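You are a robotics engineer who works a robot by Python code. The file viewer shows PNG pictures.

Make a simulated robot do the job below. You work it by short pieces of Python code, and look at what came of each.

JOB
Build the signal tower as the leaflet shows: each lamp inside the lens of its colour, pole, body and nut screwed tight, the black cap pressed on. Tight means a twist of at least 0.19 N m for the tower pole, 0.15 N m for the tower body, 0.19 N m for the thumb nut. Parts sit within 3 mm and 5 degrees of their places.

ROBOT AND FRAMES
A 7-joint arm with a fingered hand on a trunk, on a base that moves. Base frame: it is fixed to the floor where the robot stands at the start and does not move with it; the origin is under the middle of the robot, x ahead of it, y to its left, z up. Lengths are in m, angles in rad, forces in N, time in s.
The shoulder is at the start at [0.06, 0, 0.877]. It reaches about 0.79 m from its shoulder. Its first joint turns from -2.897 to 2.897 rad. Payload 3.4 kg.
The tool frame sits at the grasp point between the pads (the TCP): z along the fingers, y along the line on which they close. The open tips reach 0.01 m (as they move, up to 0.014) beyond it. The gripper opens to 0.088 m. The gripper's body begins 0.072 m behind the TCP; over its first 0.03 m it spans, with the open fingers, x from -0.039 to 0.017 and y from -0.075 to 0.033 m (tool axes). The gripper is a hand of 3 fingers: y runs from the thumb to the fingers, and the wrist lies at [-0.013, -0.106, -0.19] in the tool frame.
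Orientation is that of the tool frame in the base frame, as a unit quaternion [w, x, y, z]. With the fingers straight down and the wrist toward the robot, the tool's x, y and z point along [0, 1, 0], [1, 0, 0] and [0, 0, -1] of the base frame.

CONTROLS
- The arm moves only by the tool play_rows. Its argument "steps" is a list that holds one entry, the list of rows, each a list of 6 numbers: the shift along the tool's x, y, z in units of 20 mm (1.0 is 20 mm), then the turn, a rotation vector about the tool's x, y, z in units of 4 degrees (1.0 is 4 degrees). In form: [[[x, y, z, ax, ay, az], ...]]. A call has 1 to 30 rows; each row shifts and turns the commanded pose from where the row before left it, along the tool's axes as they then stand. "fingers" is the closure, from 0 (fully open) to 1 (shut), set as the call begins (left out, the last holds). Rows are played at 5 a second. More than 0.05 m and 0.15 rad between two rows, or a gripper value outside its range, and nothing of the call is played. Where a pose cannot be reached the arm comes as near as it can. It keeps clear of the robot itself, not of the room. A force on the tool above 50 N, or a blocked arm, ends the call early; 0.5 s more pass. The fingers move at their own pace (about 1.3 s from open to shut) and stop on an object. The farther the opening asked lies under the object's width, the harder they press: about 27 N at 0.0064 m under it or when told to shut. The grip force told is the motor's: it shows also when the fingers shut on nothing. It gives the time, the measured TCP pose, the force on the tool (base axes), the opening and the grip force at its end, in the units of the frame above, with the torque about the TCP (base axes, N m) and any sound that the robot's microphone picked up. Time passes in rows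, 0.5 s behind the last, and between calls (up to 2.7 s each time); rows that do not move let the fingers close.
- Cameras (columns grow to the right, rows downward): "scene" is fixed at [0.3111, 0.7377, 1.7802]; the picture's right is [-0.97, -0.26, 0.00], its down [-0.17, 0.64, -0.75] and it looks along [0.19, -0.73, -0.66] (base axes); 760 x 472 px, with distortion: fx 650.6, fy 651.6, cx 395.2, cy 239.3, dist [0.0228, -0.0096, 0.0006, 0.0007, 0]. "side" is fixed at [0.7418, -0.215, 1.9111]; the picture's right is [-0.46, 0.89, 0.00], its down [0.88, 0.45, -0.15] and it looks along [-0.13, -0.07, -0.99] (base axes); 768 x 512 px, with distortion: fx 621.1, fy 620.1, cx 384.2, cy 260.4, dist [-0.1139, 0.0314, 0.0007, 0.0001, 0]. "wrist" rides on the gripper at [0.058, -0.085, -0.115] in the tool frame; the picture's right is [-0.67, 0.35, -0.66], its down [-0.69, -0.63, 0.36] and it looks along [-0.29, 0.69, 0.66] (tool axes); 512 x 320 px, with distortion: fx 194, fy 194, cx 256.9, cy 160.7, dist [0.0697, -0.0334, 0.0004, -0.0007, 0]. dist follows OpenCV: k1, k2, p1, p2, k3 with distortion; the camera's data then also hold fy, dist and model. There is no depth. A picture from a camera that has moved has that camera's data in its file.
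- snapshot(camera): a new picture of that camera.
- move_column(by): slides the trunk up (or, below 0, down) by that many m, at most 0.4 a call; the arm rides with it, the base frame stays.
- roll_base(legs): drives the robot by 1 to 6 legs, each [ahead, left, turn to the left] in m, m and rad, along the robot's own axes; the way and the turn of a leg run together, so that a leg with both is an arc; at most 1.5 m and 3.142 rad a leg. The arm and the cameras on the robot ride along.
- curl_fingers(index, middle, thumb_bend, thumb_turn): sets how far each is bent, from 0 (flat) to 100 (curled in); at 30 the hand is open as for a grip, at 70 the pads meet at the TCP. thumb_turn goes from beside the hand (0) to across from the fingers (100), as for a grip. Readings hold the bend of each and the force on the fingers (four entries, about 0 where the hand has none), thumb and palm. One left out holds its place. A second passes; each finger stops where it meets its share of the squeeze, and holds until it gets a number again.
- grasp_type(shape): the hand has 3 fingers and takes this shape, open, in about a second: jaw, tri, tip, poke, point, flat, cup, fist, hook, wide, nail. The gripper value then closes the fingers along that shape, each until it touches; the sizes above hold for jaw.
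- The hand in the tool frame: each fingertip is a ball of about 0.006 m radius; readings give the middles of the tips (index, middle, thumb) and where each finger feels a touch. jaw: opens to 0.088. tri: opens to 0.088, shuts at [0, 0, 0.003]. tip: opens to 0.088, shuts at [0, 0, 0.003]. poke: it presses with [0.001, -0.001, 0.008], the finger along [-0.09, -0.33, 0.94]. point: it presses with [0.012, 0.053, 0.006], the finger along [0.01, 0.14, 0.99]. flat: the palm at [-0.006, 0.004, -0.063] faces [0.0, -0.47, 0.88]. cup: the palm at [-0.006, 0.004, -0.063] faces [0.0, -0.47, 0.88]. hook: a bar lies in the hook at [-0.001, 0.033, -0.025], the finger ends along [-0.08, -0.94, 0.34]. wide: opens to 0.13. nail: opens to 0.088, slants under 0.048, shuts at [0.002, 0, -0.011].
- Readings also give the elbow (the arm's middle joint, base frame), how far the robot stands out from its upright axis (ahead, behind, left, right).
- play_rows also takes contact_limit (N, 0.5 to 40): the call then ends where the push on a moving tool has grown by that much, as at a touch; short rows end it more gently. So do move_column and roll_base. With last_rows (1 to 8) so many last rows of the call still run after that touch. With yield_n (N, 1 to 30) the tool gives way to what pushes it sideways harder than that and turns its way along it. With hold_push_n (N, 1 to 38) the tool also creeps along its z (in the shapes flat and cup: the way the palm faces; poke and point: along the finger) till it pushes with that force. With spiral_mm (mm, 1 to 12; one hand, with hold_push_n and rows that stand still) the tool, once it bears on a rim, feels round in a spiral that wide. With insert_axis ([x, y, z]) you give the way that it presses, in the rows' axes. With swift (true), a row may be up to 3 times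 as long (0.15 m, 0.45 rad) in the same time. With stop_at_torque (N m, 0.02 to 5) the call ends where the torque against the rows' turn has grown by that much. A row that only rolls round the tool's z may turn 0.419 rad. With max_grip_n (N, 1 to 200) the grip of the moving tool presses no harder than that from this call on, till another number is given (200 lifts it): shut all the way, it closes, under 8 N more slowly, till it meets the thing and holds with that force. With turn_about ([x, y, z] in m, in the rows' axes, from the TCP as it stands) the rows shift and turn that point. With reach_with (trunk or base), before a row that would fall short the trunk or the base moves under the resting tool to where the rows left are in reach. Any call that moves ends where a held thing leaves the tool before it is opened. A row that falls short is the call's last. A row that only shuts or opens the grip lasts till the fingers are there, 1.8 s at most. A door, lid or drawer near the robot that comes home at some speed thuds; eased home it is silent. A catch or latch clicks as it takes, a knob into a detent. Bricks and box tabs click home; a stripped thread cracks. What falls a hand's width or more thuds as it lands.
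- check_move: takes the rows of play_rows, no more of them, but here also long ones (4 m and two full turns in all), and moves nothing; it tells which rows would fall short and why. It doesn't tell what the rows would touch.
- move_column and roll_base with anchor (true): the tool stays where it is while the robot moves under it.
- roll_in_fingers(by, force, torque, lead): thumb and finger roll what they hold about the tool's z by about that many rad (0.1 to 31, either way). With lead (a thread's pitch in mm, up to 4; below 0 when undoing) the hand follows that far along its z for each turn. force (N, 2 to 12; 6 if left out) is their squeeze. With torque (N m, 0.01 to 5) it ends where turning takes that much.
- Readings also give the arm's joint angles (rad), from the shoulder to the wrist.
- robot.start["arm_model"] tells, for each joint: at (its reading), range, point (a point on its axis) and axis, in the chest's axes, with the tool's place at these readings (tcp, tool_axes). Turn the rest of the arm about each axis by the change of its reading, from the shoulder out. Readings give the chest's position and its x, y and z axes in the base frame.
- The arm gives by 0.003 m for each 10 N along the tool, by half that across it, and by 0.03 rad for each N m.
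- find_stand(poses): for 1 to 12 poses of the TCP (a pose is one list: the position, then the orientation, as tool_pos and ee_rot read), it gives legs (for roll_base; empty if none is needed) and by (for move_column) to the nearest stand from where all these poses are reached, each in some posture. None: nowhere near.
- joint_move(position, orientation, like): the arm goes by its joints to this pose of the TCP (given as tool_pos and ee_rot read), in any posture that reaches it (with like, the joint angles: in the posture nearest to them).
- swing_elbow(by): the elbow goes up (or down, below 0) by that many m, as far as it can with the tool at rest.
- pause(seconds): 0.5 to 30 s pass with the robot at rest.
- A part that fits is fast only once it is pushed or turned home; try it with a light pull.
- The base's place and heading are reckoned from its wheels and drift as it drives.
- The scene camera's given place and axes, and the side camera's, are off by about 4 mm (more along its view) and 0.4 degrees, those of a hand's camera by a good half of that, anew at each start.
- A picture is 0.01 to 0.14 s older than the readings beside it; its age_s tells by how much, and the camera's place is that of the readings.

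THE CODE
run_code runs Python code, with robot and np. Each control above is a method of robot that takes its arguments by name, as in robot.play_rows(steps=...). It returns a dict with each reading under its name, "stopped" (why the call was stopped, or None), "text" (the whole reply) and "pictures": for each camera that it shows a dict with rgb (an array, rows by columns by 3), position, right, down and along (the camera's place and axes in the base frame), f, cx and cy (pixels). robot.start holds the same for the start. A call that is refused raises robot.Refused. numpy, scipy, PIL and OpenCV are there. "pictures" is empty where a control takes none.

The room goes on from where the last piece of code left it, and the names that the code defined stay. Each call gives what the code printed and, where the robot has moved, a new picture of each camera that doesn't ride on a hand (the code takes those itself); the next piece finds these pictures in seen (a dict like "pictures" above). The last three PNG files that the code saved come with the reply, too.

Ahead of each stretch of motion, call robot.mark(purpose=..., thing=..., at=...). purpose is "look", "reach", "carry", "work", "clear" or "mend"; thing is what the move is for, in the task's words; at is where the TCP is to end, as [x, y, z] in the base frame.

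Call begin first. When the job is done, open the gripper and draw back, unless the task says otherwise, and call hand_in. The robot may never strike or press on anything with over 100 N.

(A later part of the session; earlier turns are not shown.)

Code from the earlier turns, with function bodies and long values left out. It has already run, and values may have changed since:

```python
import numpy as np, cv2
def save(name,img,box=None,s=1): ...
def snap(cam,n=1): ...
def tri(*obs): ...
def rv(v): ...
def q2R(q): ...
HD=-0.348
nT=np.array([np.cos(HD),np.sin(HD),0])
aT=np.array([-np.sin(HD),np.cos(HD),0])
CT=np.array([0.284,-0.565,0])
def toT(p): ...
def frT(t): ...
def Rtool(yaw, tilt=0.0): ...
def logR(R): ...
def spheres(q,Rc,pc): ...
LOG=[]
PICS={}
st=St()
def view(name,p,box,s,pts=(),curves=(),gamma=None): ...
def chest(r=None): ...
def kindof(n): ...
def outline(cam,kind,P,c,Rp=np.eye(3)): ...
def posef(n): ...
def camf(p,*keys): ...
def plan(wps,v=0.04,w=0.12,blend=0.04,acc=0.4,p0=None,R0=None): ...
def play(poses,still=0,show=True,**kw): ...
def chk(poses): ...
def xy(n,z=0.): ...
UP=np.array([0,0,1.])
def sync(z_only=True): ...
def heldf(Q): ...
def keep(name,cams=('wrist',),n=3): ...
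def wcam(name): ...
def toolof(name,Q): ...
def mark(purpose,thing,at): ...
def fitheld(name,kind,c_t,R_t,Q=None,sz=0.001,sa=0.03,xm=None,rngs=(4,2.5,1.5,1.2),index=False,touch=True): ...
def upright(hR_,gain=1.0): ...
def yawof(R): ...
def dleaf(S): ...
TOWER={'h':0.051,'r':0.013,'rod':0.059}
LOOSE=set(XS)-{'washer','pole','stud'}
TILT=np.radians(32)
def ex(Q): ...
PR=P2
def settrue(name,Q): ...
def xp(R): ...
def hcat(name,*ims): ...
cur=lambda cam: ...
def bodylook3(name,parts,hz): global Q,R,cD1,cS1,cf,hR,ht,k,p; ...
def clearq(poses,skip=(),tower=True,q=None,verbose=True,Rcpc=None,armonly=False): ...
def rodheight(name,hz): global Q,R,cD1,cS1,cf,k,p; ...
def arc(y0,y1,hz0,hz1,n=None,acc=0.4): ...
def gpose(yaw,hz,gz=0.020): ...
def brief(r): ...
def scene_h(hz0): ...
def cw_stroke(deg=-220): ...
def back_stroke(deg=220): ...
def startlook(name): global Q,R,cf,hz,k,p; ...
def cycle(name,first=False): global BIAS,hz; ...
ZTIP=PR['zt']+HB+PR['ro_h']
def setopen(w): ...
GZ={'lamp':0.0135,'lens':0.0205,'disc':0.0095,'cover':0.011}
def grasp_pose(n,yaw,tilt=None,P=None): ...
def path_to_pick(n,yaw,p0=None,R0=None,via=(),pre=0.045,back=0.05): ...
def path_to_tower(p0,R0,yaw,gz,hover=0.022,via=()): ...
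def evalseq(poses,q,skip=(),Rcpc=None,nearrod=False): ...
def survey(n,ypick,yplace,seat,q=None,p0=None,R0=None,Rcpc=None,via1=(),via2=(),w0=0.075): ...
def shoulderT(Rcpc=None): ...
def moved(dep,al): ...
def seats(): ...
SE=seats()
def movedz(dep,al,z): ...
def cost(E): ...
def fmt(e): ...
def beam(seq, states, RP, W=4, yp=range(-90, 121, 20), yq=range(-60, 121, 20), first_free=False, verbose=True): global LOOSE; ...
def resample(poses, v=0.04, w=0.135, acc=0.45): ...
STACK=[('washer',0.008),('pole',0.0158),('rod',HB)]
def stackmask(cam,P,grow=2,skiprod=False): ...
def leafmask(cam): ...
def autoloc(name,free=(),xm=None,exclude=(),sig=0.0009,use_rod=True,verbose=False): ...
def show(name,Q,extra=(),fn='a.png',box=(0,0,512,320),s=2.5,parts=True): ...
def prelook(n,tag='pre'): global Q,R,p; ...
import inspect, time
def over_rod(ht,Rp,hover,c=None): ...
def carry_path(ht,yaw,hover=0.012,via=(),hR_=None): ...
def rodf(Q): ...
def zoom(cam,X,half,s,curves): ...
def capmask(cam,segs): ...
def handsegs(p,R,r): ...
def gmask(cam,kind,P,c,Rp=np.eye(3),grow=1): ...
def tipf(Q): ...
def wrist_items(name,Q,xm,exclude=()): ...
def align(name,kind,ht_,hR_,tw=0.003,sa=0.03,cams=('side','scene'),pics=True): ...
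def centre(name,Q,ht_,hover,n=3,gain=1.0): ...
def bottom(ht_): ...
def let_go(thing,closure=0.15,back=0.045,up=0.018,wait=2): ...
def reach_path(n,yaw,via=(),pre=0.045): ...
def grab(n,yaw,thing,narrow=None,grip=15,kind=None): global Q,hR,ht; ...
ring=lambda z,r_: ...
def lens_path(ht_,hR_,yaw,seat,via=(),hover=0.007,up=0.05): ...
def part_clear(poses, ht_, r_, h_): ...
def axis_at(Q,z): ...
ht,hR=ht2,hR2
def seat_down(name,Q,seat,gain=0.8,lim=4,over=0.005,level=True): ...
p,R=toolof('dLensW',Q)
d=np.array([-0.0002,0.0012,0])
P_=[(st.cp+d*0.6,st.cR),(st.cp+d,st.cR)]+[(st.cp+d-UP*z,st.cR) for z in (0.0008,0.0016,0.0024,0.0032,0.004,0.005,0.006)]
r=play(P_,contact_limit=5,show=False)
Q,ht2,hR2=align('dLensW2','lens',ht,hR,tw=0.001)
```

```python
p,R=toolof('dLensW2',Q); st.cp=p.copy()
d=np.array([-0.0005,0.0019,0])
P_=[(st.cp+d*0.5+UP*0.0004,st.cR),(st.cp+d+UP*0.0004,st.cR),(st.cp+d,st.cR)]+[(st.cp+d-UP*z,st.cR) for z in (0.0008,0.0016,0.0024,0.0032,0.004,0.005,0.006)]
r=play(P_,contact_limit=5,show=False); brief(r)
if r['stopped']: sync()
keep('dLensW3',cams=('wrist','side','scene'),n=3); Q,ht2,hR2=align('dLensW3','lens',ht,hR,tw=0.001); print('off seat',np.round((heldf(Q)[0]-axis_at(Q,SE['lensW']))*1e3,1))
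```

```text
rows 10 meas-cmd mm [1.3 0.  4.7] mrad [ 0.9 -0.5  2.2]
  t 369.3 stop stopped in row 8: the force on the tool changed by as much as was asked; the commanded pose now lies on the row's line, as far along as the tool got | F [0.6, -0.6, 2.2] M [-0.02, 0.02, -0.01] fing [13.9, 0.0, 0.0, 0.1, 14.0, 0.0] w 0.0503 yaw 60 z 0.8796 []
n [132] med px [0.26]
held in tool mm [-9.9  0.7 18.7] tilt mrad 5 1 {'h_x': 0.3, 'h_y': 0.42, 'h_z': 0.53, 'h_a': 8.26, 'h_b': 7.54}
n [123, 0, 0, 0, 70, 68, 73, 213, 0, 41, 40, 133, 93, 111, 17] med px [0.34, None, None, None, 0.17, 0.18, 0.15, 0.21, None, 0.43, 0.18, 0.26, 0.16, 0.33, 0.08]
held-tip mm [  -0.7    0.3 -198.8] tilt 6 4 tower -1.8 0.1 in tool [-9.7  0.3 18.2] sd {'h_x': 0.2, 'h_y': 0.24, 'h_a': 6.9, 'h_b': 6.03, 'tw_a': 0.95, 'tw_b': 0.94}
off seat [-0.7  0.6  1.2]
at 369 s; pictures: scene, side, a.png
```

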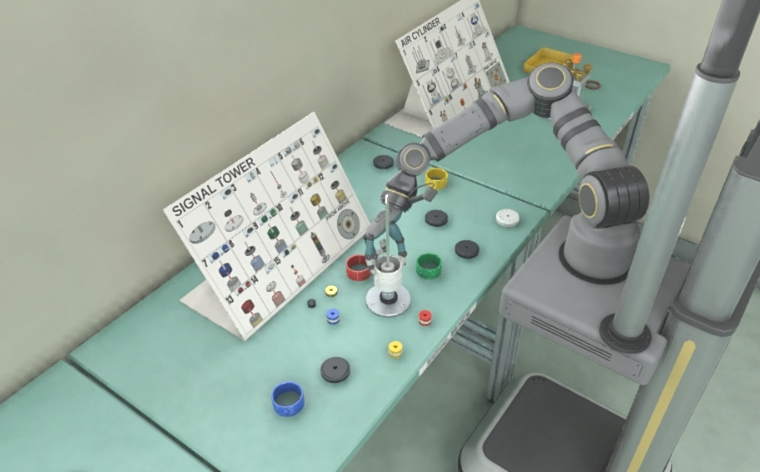

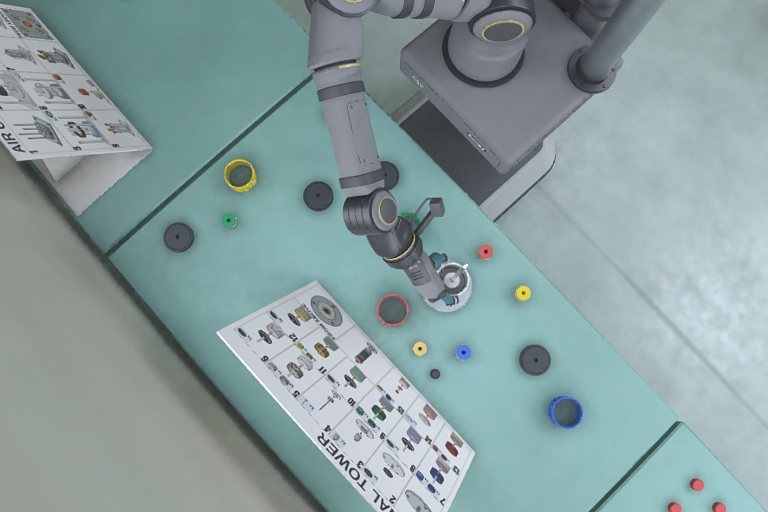

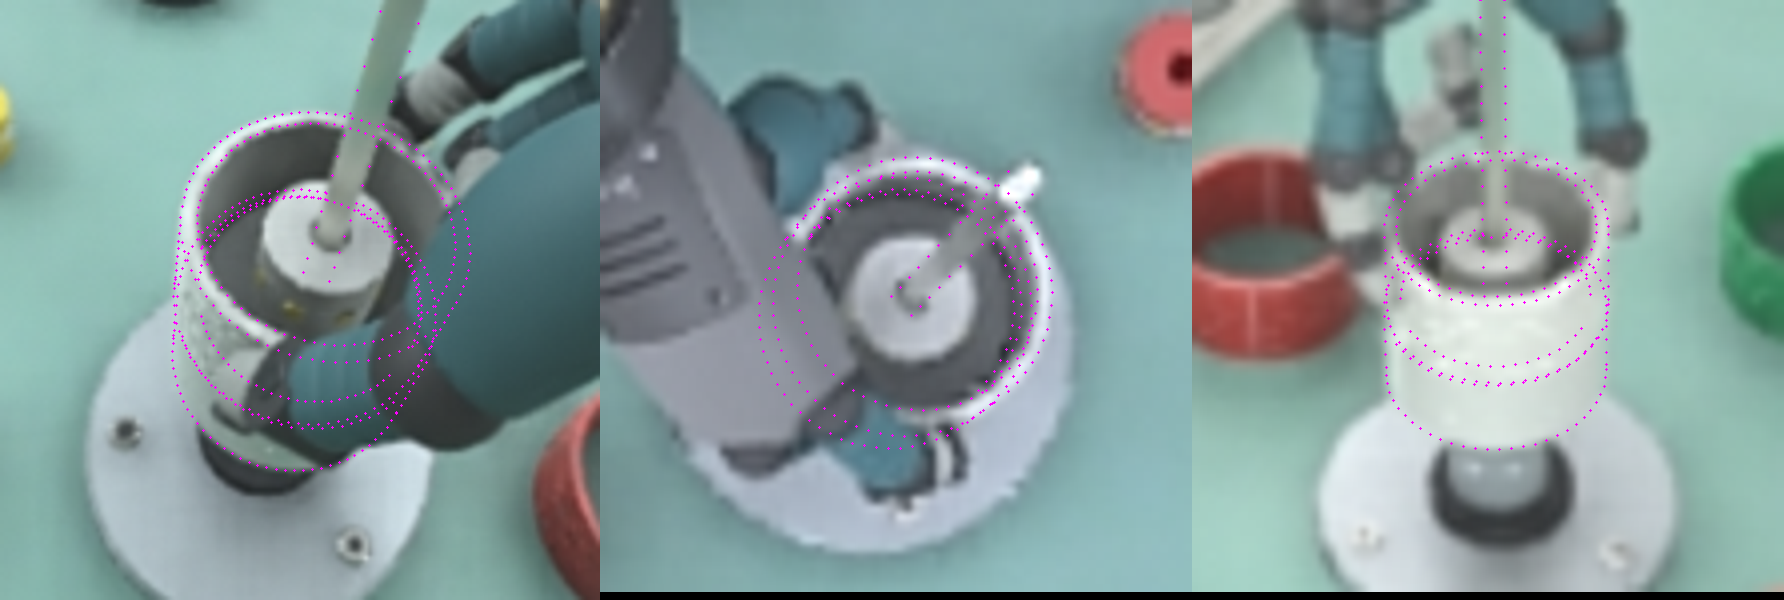

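```python
ims=[]
for nm in ('poleTurn3','preBody','lowPole'):
    Qx=dict(PR); cw=wcam(nm)(Qx)
    c=xy('stud',0.0157) if nm!='lowPole' else xy('pole')
    ph=np.linspace(0,2*np.pi,30); ring=lambda z,r_:np.c_[r_*np.cos(ph),r_*np.sin(ph),np.full(30,z)]+c
    d=np.linalg.norm(cw['position']-c); print(nm,round(d,3),np.round(cw['position']-c,3))
    half=int(0.035*194/d)+2
    ims.append(zoom(cw,c+UP*0.03,half,600/(2*half),[]))
hcat('a.png',*ims)
kk=PICS['dLensW3']; cc=camf(kk['scene'],'scene')(PR)
hcat('b.png',zoom(cc,xy('stud',0.05),35,12,[]))
```

```text
poleTurn3 0.175 [-0.043  0.096  0.139]
preBody 0.419 [ 0.159 -0.341  0.185]
lowPole 0.17 [-0.082  0.064  0.134]
at 369 s; pictures: a.png, b.png
```

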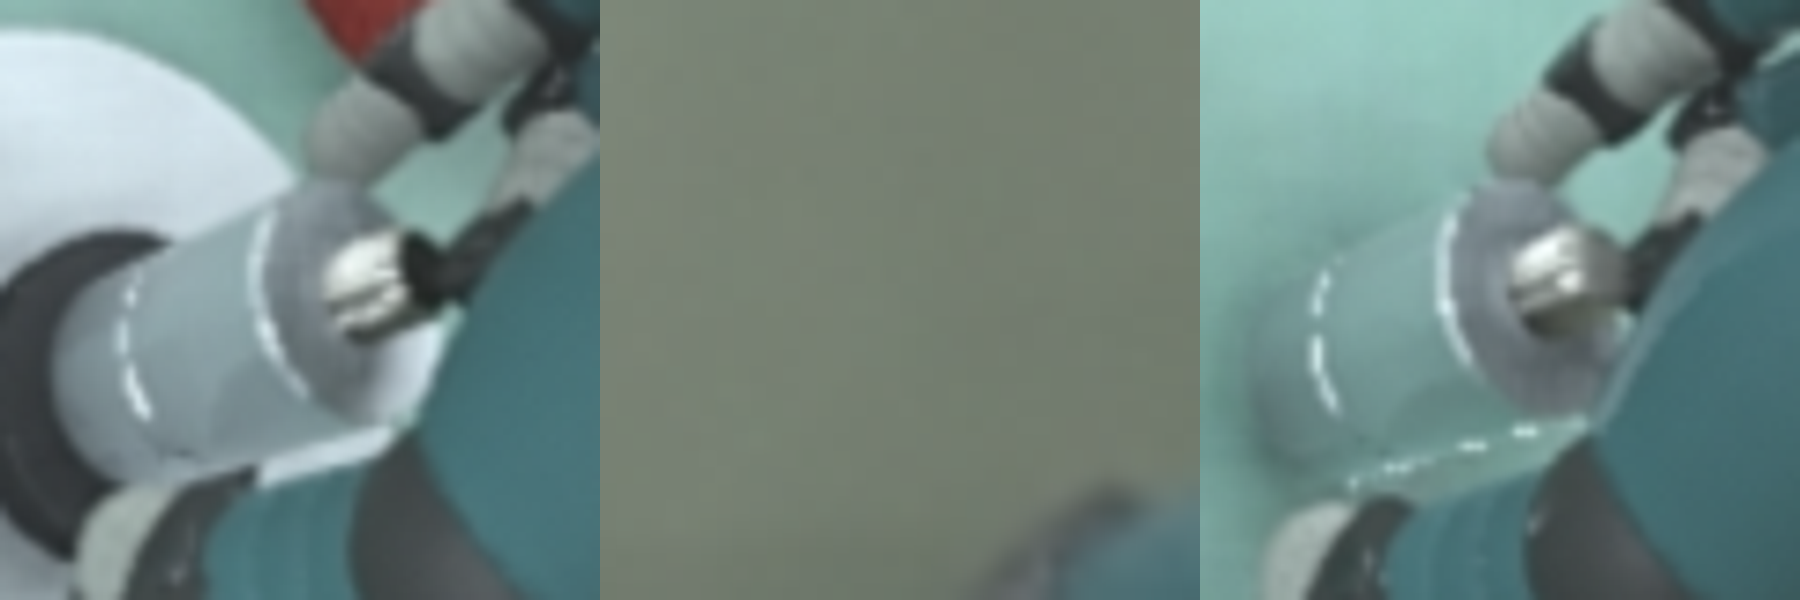

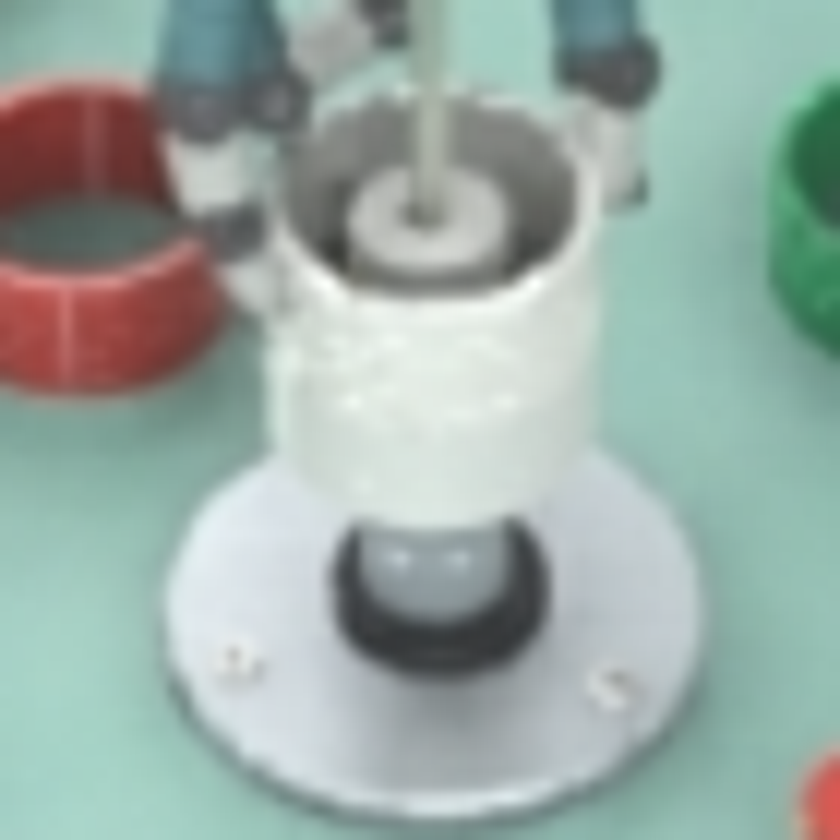

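```python
for r_ in LOG:
    if 'time_s' in r_ and 215<r_['time_s']<330:
        print(r_['time_s'],'yaw %.0f'%yawof(q2R(r_['ee_rot'])),'z %.1f'%((r_['tool_pos'][2]-PR['zt'])*1e3),'F',r_['contact_force'],'M',r_['moment'],'w',r_['grip_width'],'ff',r_['finger forces'][0],(r_['stopped'] or '')[:110])
```

```text
221.2 yaw -10 z 272.2 F [0.8, -3.9, 0.1] M [-0.03, -0.04, 0.02] w 0.0 ff 8.4 the grip shut on nothing
225.8 yaw -30 z 94.4 F [-0.1, -0.9, 0.5] M [0.02, 0.03, 0.03] w 0.0777 ff 0.0 
230.6 yaw 105 z 81.1 F [1.0, -0.3, -0.3] M [0.03, -0.03, -0.01] w 0.0777 ff 0.0 
233.0 yaw 105 z 78.3 F [-0.5, -0.8, 0.2] M [-0.04, 0.01, 0.0] w 0.0484 ff 8.9 
239.8 yaw -115 z 79.3 F [0.2, -1.7, 0.7] M [-0.05, 0.03, 0.04] w 0.0487 ff 9.2 
247.1 yaw 105 z 81.3 F [-0.3, -0.4, 0.1] M [-0.03, -0.01, -0.01] w 0.0744 ff 0.1 
248.4 yaw 105 z 77.2 F [-0.1, 1.1, 0.2] M [-0.02, 0.01, -0.02] w 0.0548 ff 1.1 
255.4 yaw -115 z 77.1 F [-1.6, 2.3, -0.6] M [-0.01, -0.01, 0.02] w 0.0508 ff 7.6 
262.7 yaw 105 z 74.8 F [0.1, -0.1, -0.2] M [-0.01, -0.03, -0.04] w 0.0734 ff 0.0 
264.7 yaw 105 z 74.7 F [1.5, 0.6, 0.4] M [-0.01, -0.02, -0.03] w 0.0524 ff 7.8 
271.1 yaw -115 z 75.3 F [-2.8, 3.7, 0.2] M [0.01, 0.05, 0.01] w 0.0508 ff 8.3 
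278.8 yaw 105 z 73.6 F [-0.5, -0.4, 0.5] M [-0.03, 0.0, 0.0] w 0.0725 ff 0.1 
280.2 yaw 105 z 73.7 F [0.5, -0.8, 0.1] M [0.01, 0.01, -0.01] w 0.0725 ff 0.1 
282.2 yaw 105 z 73.5 F [-0.6, -0.1, 1.2] M [0.02, 0.02, 0.02] w 0.0483 ff 9.2 
288.7 yaw -115 z 74.4 F [-1.5, 1.0, 0.4] M [0.01, 0.0, 0.02] w 0.05 ff 9.9 
296.0 yaw 105 z 76.8 F [0.3, 0.7, 0.1] M [-0.02, -0.01, -0.01] w 0.0742 ff 0.0 
298.3 yaw 105 z 76.7 F [0.1, 0.2, -0.4] M [0.0, -0.02, 0.02] w 0.0507 ff 8.4 
305.1 yaw -115 z 78.1 F [-2.9, 3.3, 0.3] M [-0.02, 0.03, 0.06] w 0.0505 ff 8.0 
313.4 yaw 105 z 74.5 F [-0.1, -0.4, 0.2] M [0.0, -0.01, 0.01] w 0.075 ff 0.0 
315.6 yaw 105 z 74.6 F [-1.0, 0.1, -0.3] M [0.04, -0.03, -0.07] w 0.0501 ff 8.0 
321.6 yaw -79 z 73.6 F [-0.2, -0.9, 0.2] M [-0.06, 0.01, 0.06] w 0.0493 ff 8.4 stopped in row 26: the torque grew by the amount asked; the commanded pose is now the measured one
322.7 yaw -84 z 73.7 F [-0.2, 0.3, -0.7] M [-0.1, 0.01, 0.06] w 0.0493 ff 8.1 stopped in row 4: the torque grew by the amount asked; the commanded pose is now the measured one
323.4 yaw -84 z 73.7 F [-0.5, -0.3, 1.4] M [0.01, 0.02, 0.03] w 0.0461 ff 19.3 
325.1 yaw -88 z 72.5 F [-0.9, -1.9, 1.0] M [0.12, -0.01, 0.19] w 0.0457 ff 20.4 stopped in row 5: the torque grew by the amount asked; the commanded pose is now the measured one
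at 369 s; pictures: none, as the robot has not moved
```

```python
p,R=toolof('dLensW3',Q); st.cp=p.copy()
STACK.append(('lens',0.078)); TOWER['h']=0.1047
for k_ in SE: SE[k_]+=0.001
RP=chest(); q=np.array(st.r['joint angles'])
S=beam([('disc1',SE['top0'])],[(0,q,st.cp,st.cR,[])],RP,W=6,yp=range(-60,61,10),yq=range(20,101,10))
for s_ in S: print(round(s_[0],1),s_[4])
```

```text
cost 13.1
    disc1 pick -20 n13 lim 0.63 st 0.14 20:leaf [ 0.8  1.4  0.9  0.9 -0.4  0.4  0. ]
    disc1 place 60 n18 lim 0.67 st 0.14 35:tower n9 lim 0.68 st 0.06 48:tower [ 0.7  1.1  1.3  1.9 -0.4  0.6 -0.3]
13.1 [('disc1', 'pick', -20, 'n13 lim 0.63 st 0.14 20:leaf', array([ 0.8,  1.4,  0.9,  0.9, -0.4,  0.4,  0. ])), ('disc1', 'place', 60, 'n18 lim 0.67 st 0.14 35:tower', 'n9 lim 0.68 st 0.06 48:tower', array([ 0.7,  1.1,  1.3,  1.9, -0.4,  0.6, -0.3]))]
13.1 [('disc1', 'pick', -20, 'n13 lim 0.63 st 0.14 20:leaf', array([ 0.8,  1.4,  0.9,  0.9, -0.4,  0.4,  0. ])), ('disc1', 'place', 70, 'n18 lim 0.66 st 0.12 35:tower', 'n9 lim 0.81 st 0.06 48:tower', array([ 0.6,  1.2,  1.3,  1.8, -0.4,  0.8, -0.5]))]
13.1 [('disc1', 'pick', -20, 'n13 lim 0.63 st 0.14 20:leaf', array([ 0.8,  1.4,  0.9,  0.9, -0.4,  0.4,  0. ])), ('disc1', 'place', 50, 'n18 lim 0.67 st 0.15 35:tower', 'n9 lim 0.56 st 0.07 48:tower', array([ 0.7,  1. ,  1.3,  2. , -0.3,  0.4, -0.2]))]
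13.3 [('disc1', 'pick', -20, 'n13 lim 0.63 st 0.14 20:leaf', array([ 0.8,  1.4,  0.9,  0.9, -0.4,  0.4,  0. ])), ('disc1', 'place', 40, 'n18 lim 0.67 st 0.16 35:tower', 'n9 lim 0.44 st 0.08 48:tower', array([ 0.8,  0.9,  1.3,  2.1, -0.3,  0.2, -0.1]))]
13.4 [('disc1', 'pick', -20, 'n13 lim 0.63 st 0.14 20:leaf', array([ 0.8,  1.4,  0.9,  0.9, -0.4,  0.4,  0. ])), ('disc1', 'place', 80, 'n19 lim 0.49 st 0.11 35:tower', 'n9 lim 0.68 st 0.06 48:tower', array([ 0.5,  1.2,  1.3,  1.6, -0.4,  1. , -0.6]))]
13.6 [('disc1', 'pick', -20, 'n13 lim 0.63 st 0.14 20:leaf', array([ 0.8,  1.4,  0.9,  0.9, -0.4,  0.4,  0. ])), ('disc1', 'place', 30, 'n18 lim 0.61 st 0.17 35:tower', 'n9 lim 0.34 st 0.11 48:tower', array([ 0.7,  0.7,  1.2,  2.2, -0.2,  0.1,  0.1]))]
at 369 s; pictures: none, as the robot has not moved
```

```python
r=let_go('white lens',back=0.045,up=0.02)
setopen(0.078); yaw=-20; g,Rg=grasp_pose('disc1',yaw)
via=[(frT([0.27,0.2,0.905]),Rtool(HD+np.radians(15),TILT))]
A=reach_path('disc1',yaw,via=via); qs=clearq(A+[(g,Rg)],skip=('disc1',))
if r['stopped'] is None and chk(A):
    mark('reach','black disc',g); r=play(A,show=False); brief(r); print(r['joint angles']); print(prelook('disc1'))
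```

```text
rows 6 meas-cmd mm [ 3.6  1.3 -0.6] mrad [ 0.9 -0.5  2.2]
  t 371.7 stop None | F [-0.1, 0.6, -0.6] M [0.01, -0.02, 0.0] fing [0.0, 0.0, 0.1, 0.0, 0.0, 0.0] w 0.0759 yaw 60 z 0.8996 []
n 16 err 0 lim 0.63(j2) step 0.18 q [ 0.76  1.43  0.89  0.89 -0.4   0.43  0.03] sw -51 | tower 34(r0,s0), lampG 35(r15,s7), trod 57(r0,s0), lensY 62(r15,s18)
every row is in reach
rows 15 meas-cmd mm [1.3 0.6 0.3] mrad [-4.8 -3.4  1.7]
  t 375.3 stop None | F [-0.1, -0.8, -0.4] M [0.0, -0.02, 0.03] fing [0.0, 0.0, 0.0, 0.0, 0.0, 0.1] w 0.0759 yaw -20 z 0.8363 []
[0.77, 1.311, 0.859, 0.944, -0.339, 0.459, 0.061]
  fit {'disc1': (57, 0.1)}
  disc1 shift mm [-0.3 -0.4  0. ]
true-cmd [0.8 0.1 0.9] [-3.2 -4.1  2.7]
True
at 375 s; pictures: scene, side, a.png
```

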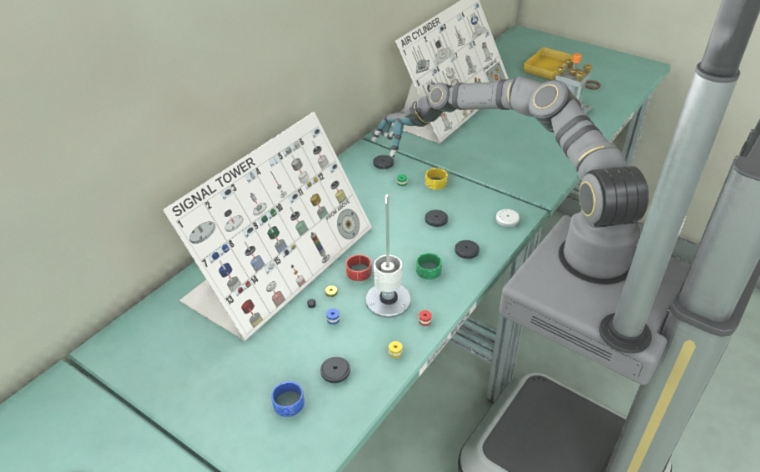

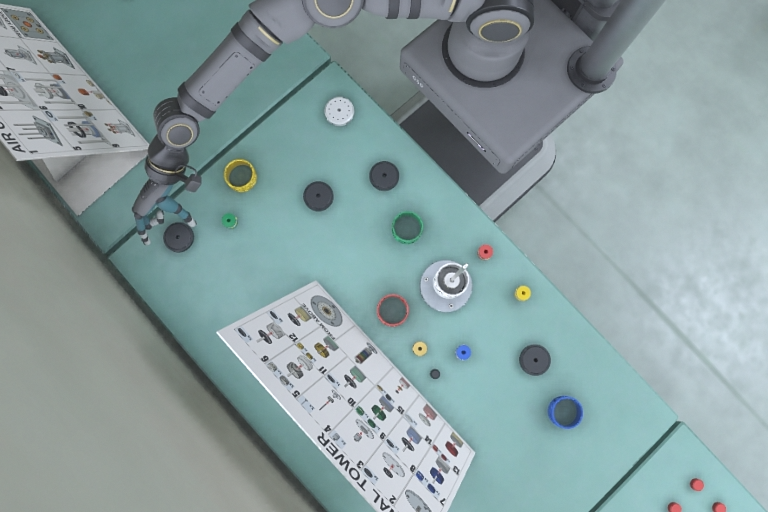

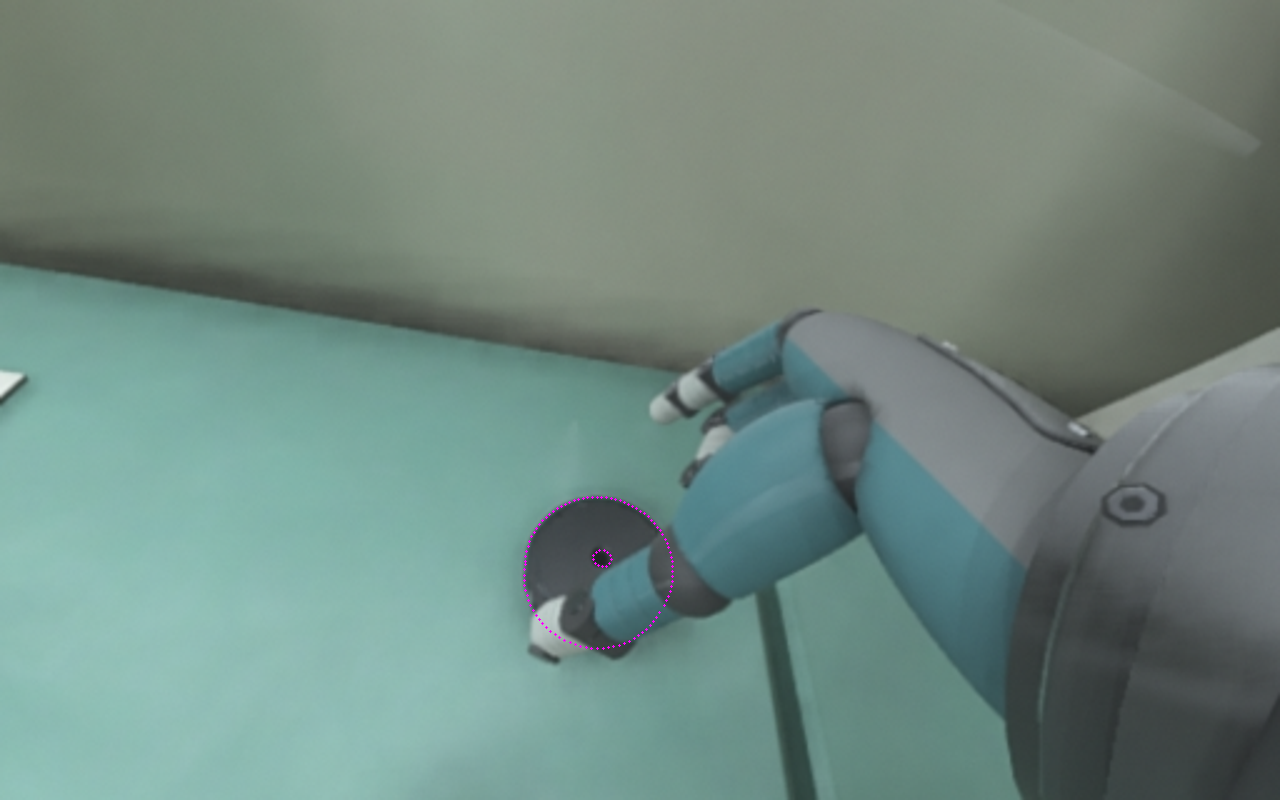

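```python
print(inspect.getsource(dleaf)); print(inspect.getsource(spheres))
sc=snap('scene',3); sd=snap('side',3)
hcat('a.png',view(None,sc,(350,0,560,190),4),view(None,sd,(0,40,260,270),3.3))
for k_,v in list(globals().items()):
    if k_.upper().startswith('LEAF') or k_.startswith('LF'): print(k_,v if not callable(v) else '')
```

```text
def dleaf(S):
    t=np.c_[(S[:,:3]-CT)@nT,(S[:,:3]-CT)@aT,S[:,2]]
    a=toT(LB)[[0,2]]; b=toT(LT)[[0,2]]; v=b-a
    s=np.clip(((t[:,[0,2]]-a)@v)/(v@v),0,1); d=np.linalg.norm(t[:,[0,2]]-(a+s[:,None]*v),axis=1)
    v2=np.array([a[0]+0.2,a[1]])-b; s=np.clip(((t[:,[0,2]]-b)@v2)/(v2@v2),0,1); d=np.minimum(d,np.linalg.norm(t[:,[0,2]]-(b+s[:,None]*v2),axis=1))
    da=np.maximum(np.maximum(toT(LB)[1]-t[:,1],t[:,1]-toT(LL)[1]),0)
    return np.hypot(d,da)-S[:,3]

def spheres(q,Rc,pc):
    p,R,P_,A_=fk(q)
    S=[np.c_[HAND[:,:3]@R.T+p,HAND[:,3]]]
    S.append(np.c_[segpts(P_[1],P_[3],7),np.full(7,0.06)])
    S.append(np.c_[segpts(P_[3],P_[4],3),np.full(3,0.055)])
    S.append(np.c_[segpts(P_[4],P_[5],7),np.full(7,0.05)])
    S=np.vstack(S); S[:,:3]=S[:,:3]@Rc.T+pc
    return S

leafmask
at 375 s; pictures: a.png
```

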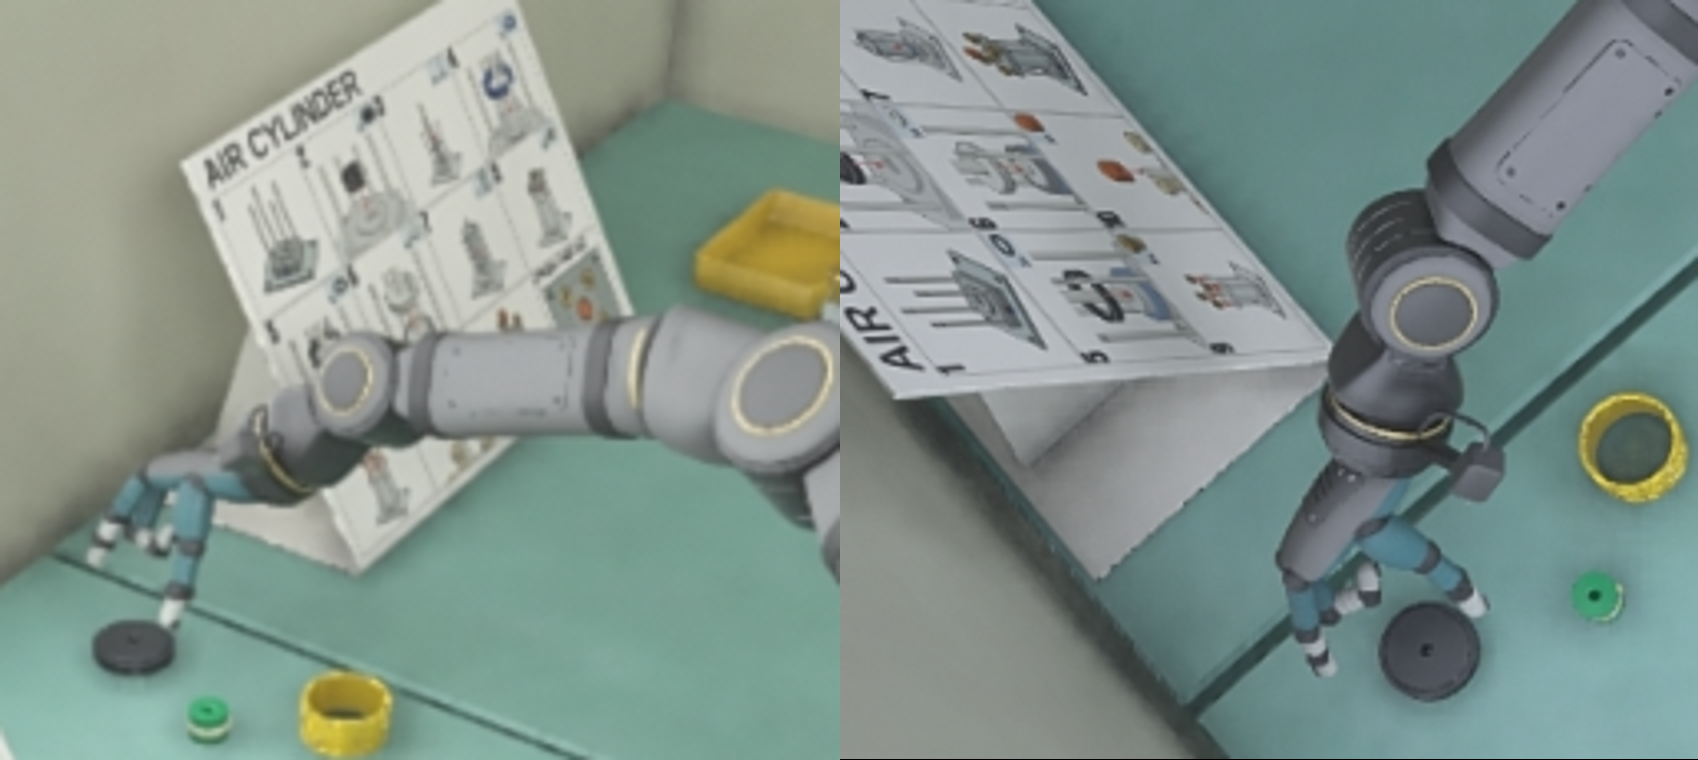

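```python
cs=camf(sd,'side')(PR); cc=camf(sc,'scene')(PR)
NB=tri((cc,(350+357/4-0.5,571/4-0.5)),(cs,((1330-840)/3.3-0.5,40+355/3.3-0.5))); NT=tri((cc,(350+181/4-0.5,161/4-0.5)),(cs,((892-840)/3.3-0.5,40+397/3.3-0.5)))
print(NB,NT)
NB=NB[0] if isinstance(NB,tuple) else NB; NT=NT[0] if isinstance(NT,tuple) else NT
print(toT(NB),toT(NT))
_dleaf1=dleaf
def dleaf2(S):
    t=np.c_[(S[:,:3]-CT)@nT,(S[:,:3]-CT)@aT,S[:,2]]
    a=toT(NB)[[0,2]]; b=toT(NT)[[0,2]]; v=b-a
    s=np.clip(((t[:,[0,2]]-a)@v)/(v@v),0,1); d=np.linalg.norm(t[:,[0,2]]-(a+s[:,None]*v),axis=1)
    da=np.maximum(t[:,1]-max(toT(NB)[1],toT(NT)[1]),0)
    return np.hypot(d,da)-S[:,3]
def dleaf(S): return np.minimum(_dleaf1(S),dleaf2(S))
g,Rg=grasp_pose('disc1',-20); qs=clearq(plan([(g,Rg)],v=0.012),skip=('disc1',))
```

```text
(array([ 0.6071, -0.7941,  0.7781]), [np.float64(0.0019256672805340453), np.float64(0.0019256672805340004)]) (array([ 0.7474, -0.8332,  1.0447]), [np.float64(0.0003712512655594856), np.float64(0.0003712512655597896)])
[ 0.3818 -0.1052  0.7781] [ 0.5271 -0.0941  1.0447]
n 6 err 0 lim 0.64(j2) step 0.03 q [ 0.75  1.42  0.86  0.89 -0.35  0.42  0.01] sw -49 | lampG 36(r5,s7), lensY 62(r5,s18), leaf 85(r2,s14), disc2 183(r5,s22)
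at 375 s; pictures: none, as the robot has not moved
```

```python
ERR=[]
def settrue(name,Q,gain=0.4,gz=None):
    p,R=toolof(name,Q); e=p-st.cp; w=logR(R@st.cR.T); print('true-cmd',np.round(e*1e3,1),np.round(w*1e3,1)); ERR.append((name,e,w))
    st.cp=st.cp+e*np.array([gain,gain,gain if gz is None else gz]); st.cR=rv(w*min(gain,0.35))@st.cR
def grab(n,yaw,thing,narrow=None,grip=15,kind=None,still=5):
    global Q,ht,hR
    kind=kind or kindof(n); g,Rg=grasp_pose(n,yaw); mark('reach',thing,g)
    kw={} if narrow is None else dict(fingers=narrow)
    r=play(plan([(g+UP*0.02,Rg),(g,Rg)],v=0.012,acc=0.4),show=False,**kw); brief(r)
    if r['stopped'] or max(r['finger forces'])>6: print('CHECK'); return False
    keep('l'+n,n=2); Q=autoloc('l'+n,free=[n]); p,R=toolof('l'+n,Q); c=posef(n)(Q)[0]; mv=c-xy(n)
    e=grasp_pose(n,yaw,P=Q)[0]-p; print('  grasp err mm',np.round(e*1e3,1),'part moved',np.round(mv*1e3,1),autoloc.q.get(n))
    if np.linalg.norm(mv)>0.002 or np.linalg.norm(e)>0.004: show('l'+n,Q); print('CHECK'); return False
    settrue('l'+n,Q); ex=xp(st.cR)*(e@xp(st.cR))*0.6+UP*e[2]*0.6
    r=play([(st.cp+ex,st.cR)],still=still,fingers=1.0,max_grip_n=grip,show=False); brief(r); print('  touch',r.get('touch'))
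    keep('g'+n,n=2); Q=autoloc('g'+n,exclude=[n]); p,R=toolof('g'+n,Q)
    ht,hR=fitheld('g'+n,kind,R.T@(xy(n)-p),R.T,Q=Q,sz=0.0005,index=True); settrue('g'+n,Q)
    show('g'+n,Q,extra=[outline(wcam('g'+n)(Q),kind,Q,p+R@ht,R@hR)],box=(160,110,330,270),s=5)
    return True
st.cR=rv(-0.65*np.array([-3.2,-4.1,2.7])*1e-3)@st.cR; st.cp=st.cp-0.6*np.array([0.8,0.1,0.9])*1e-3
print(grab('disc1',-20,'black disc'))
```

```text
rows 6 meas-cmd mm [-0.7 -0.9  0.7] mrad [-4.8 -3.4  1.7]
  t 377.0 stop None | F [0.7, -0.1, 0.0] M [0.0, 0.02, 0.03] fing [0.0, 0.1, 0.0, 0.1, 0.1, 0.0] w 0.0759 yaw -20 z 0.7917 []
  grasp err mm [ 0.   1.1 -1.4] part moved [-0.5  0.3  0. ] (74, 0.11)
true-cmd [-0.5 -0.8  1.4] [-3.9 -4.3  1.4]
rows 6 meas-cmd mm [-0.  -1.3  0.7] mrad [-3.4 -1.9  1.2]
  t 378.7 stop None | F [-0.8, -0.8, 0.2] M [0.03, -0.03, -0.02] fing [12.2, 0.0, 0.0, 0.1, 12.1, 0.0] w 0.0503 yaw -20 z 0.7914 []
  touch [[0.0014, 0.0271, 0.0035], None, [0.0009, -0.0285, 0.0035]]
n [60] med px [0.11]
held in tool mm [-2.5 -1.  10. ] tilt mrad -12 4 {'h_x': 0.32, 'h_y': 0.17, 'h_z': 0.42, 'h_a': 15.65, 'h_b': 12.69}
true-cmd [ 0.1 -0.7  0.3] [-2.8 -3.1  1.4]
True
at 379 s; pictures: scene, side, a.png
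```

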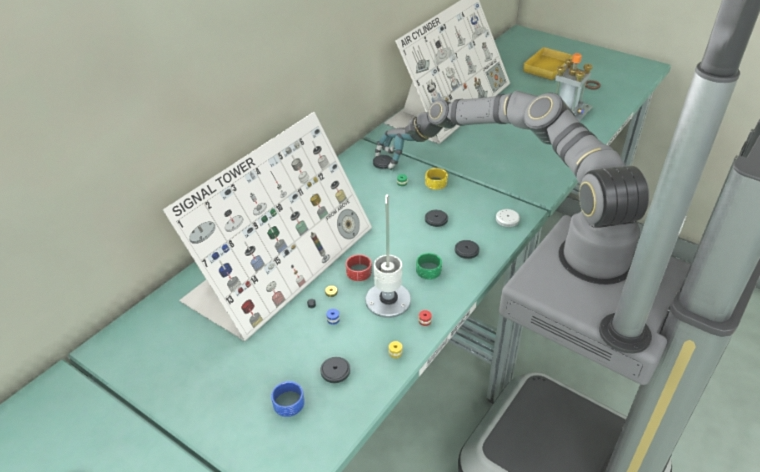

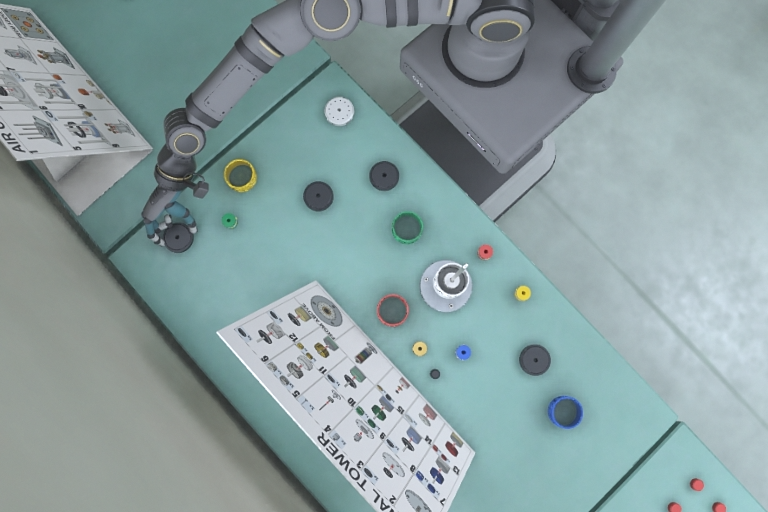

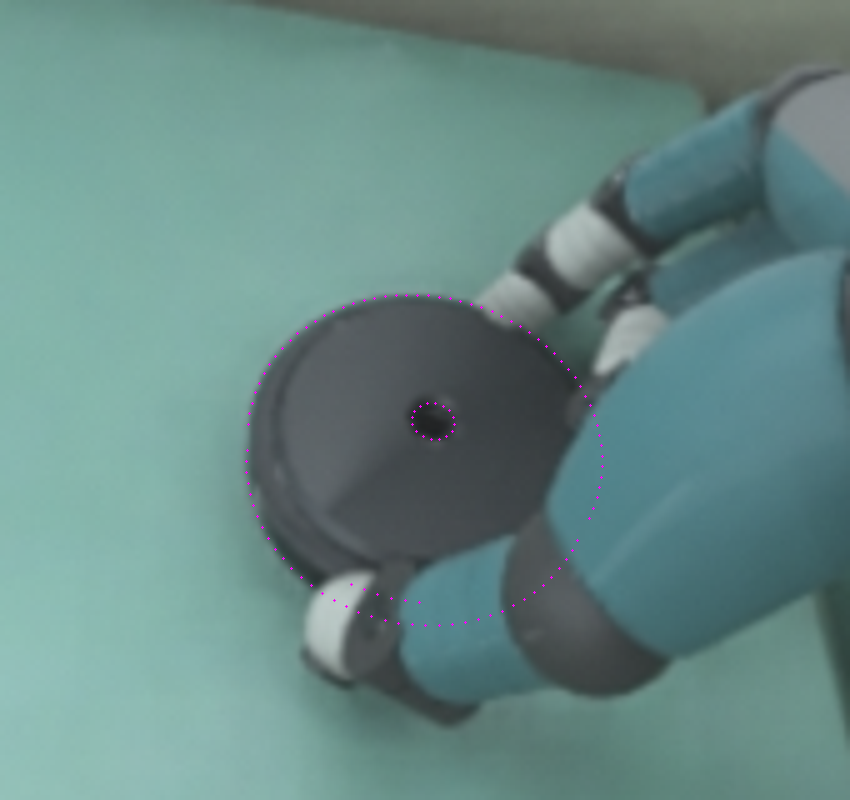

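```python
hR=toolof('gdisc1',Q)[1].T
def leaf_clear(poses,ht_,r_):
    S=np.array([np.r_[p_+R_@ht_+UP*0.008,r_] for p_,R_ in resample(poses,v=0.008,w=0.04,acc=1)]); return round(dleaf(S).min()*1e3,1)
def carry_path(ht_,yaw,hover=0.008,via=(),hR_=None,up=0.05,side=0.075):
    Rp=Rtool(HD+np.radians(yaw),TILT)
    if hR_ is not None: Rp=rv(np.cross(Rp@hR_[:,2],UP))@Rp
    h=over_rod(ht_,Rp,hover,tipf(PR)[:2]); d=(via[-1][0] if len(via) else st.cp)-h; d[2]=0; d/=np.linalg.norm(d)
    return plan([(st.cp+UP*up,st.cR)]+list(via)+[(h+UP*0.025+d*side,Rp),(h+UP*0.025,Rp),(h,Rp)],v=0.04,w=0.125,blend=0.03)
via=[(frT([0.29,0.2,1.0]),Rtool(HD+np.radians(25),TILT))]
B=carry_path(ht,60,via=via,hR_=hR); setopen(0.056); print(len(B),part_clear(B,ht,0.028,0.013),leaf_clear(B,ht,0.03)); qs=clearq(B,skip=('disc1',))
if chk(B):
    mark('carry','black disc',np.r_[B[-1][0][:2],PR['zt']+SE['top0']+GZ['disc']])
    r=play(B,show=False); brief(r); LOOSE.discard('disc1'); print(r.get('touch'))
    keep('oDisc1',cams=('wrist','side','scene'),n=3); Q,ht2,hR2=align('oDisc1','disc',ht,hR,tw=0.001,sa=0.02)
    p,R=toolof('oDisc1',Q); print('true-cmd',np.round((p-st.cp)*1e3,1))
```

```text
18 26.2 125.4
n 18 err 0 lim 0.68(j2) step 0.13 q [ 0.77  0.8   1.59  1.66 -0.12  0.99 -0.22] sw -52 | trod 26(r17,s6), lampG 47(r0,s7), lensY 74(r0,s18), leaf 84(r0,s14)
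every row is in reach
rows 18 meas-cmd mm [ 1.1 -1.   0.3] mrad [ 3.3  0.6 -5.8]
  t 383.3 stop None | F [-0.5, -0.4, -0.6] M [0.0, -0.03, -0.01] fing [14.0, 0.0, 0.0, 0.0, 13.9, 0.0] w 0.0486 yaw 60 z 1.0765 []
[[0.0001, 0.0269, 0.0027], None, [0.0008, -0.0287, 0.003]]
n [59] med px [0.09]
held in tool mm [-2.2 -1.  10.1] tilt mrad 0 3 {'h_x': 0.24, 'h_y': 0.37, 'h_z': 0.54, 'h_a': 12.09, 'h_b': 12.05}
n [35, 102, 0, 16, 36, 91, 34, 0, 0, 45, 0, 58, 55, 61, 38] med px [0.24, 0.31, None, 0.29, 0.2, 0.17, 0.1, None, None, 0.24, None, 0.09, 0.14, 0.11, 0.09]
held-tip mm [ 0.  -0.3  9.2] tilt -1 5 tower -2.0 -0.2 in tool [-2.1 -1.1 10. ] sd {'h_x': 0.29, 'h_y': 0.32, 'h_a': 8.74, 'h_b': 10.12, 'tw_a': 1.0, 'tw_b': 0.94}
true-cmd [ 0.3 -0.6  0.9]
at 383 s; pictures: scene, side, a.png
```

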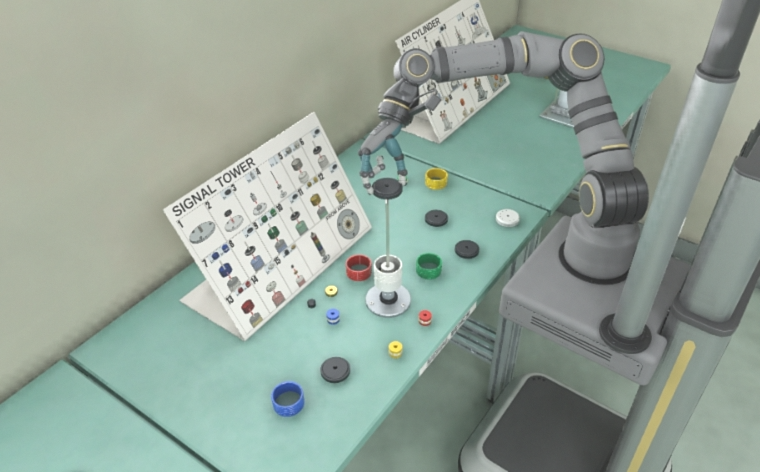

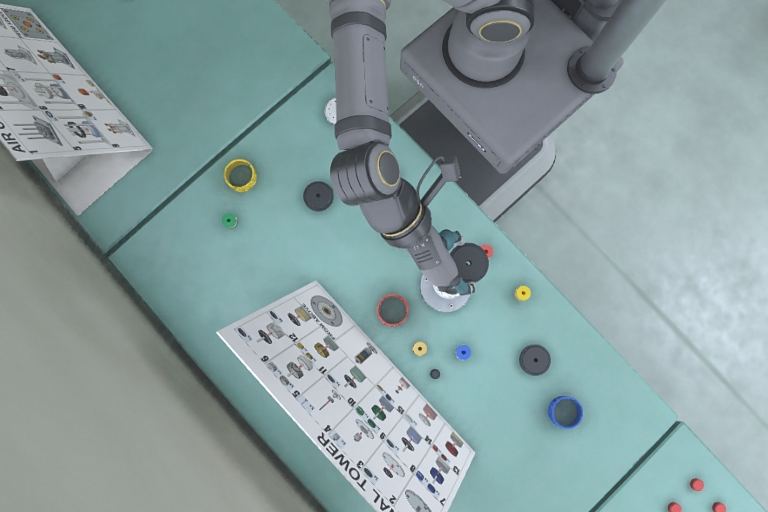

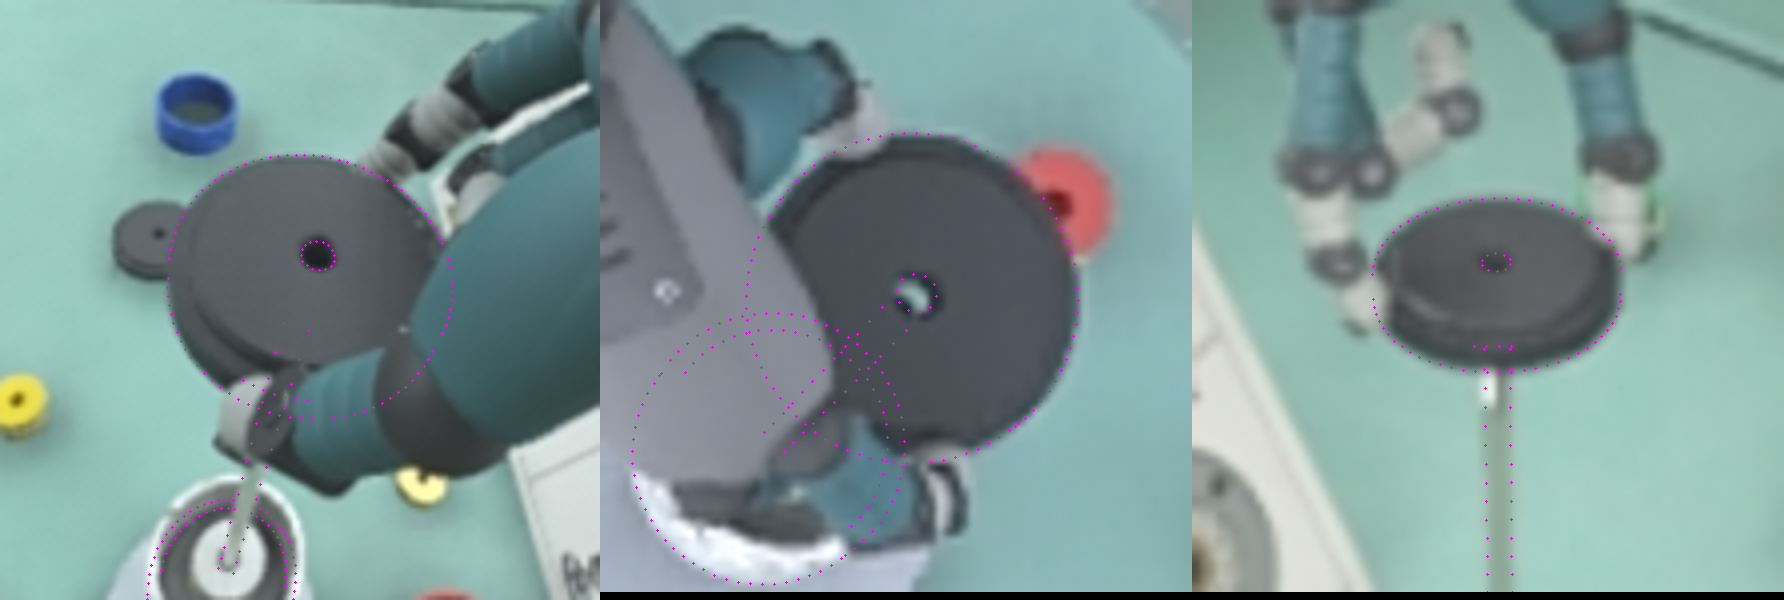

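```python
ht,hR=ht2,hR2
def thread(name,Q,depth=0.02,lim=6,gain=0.5,extra=(0,0,0)):
    p,R=toolof(name,Q); e=p-st.cp; off=heldf(Q)[0]-tipf(Q); H=off[2]
    d=-(off-(1-gain)*e); d[2]=0; d+=np.array(extra)      # expected offset on the next move: what is measured, less the passing part of the arm's error
    settrue(name,Q); print('  shift',np.round(d*1e3,1))
    zs=[0.002,0.0045]
    while zs[-1]<H+depth: zs.append(zs[-1]+(0.0025 if zs[-1]<H+0.005 else 0.0045))
    P_=[(st.cp+d*(0.7 if i==0 else 1)-UP*z,st.cR) for i,z in enumerate(zs)]
    r=play(P_,contact_limit=lim,show=False); brief(r)
    if r['stopped']: sync()
    print('  bottom-tip %.1f'%((bottom(ht)+PR['zt']-ZTIP)*1e3),r.get('touch')); return r
r=thread('oDisc1',Q,depth=0.016)
keep('tDisc1',cams=('wrist',),n=2); save('a.png',PICS['tDisc1']['wrist']['rgb'],box=(160,110,330,270),s=5)
```

```text
true-cmd [ 0.3 -0.6  0.9] [ 1.8  2.6 -4.7]
  shift [0.1 0.  0. ]
rows 9 meas-cmd mm [-0.3  0.4  0.5] mrad [ 2.7 -0.3 -4.1]
  t 385.6 stop None | F [0.2, 0.3, -0.5] M [-0.04, -0.02, -0.04] fing [14.3, 0.0, 0.0, 0.1, 14.2, 0.1] w 0.0485 yaw 60 z 1.0491 []
  bottom-tip -19.4 [[0.0003, 0.0272, 0.0027], None, [0.0002, -0.0289, 0.0028]]
at 386 s; pictures: scene, side, a.png
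```

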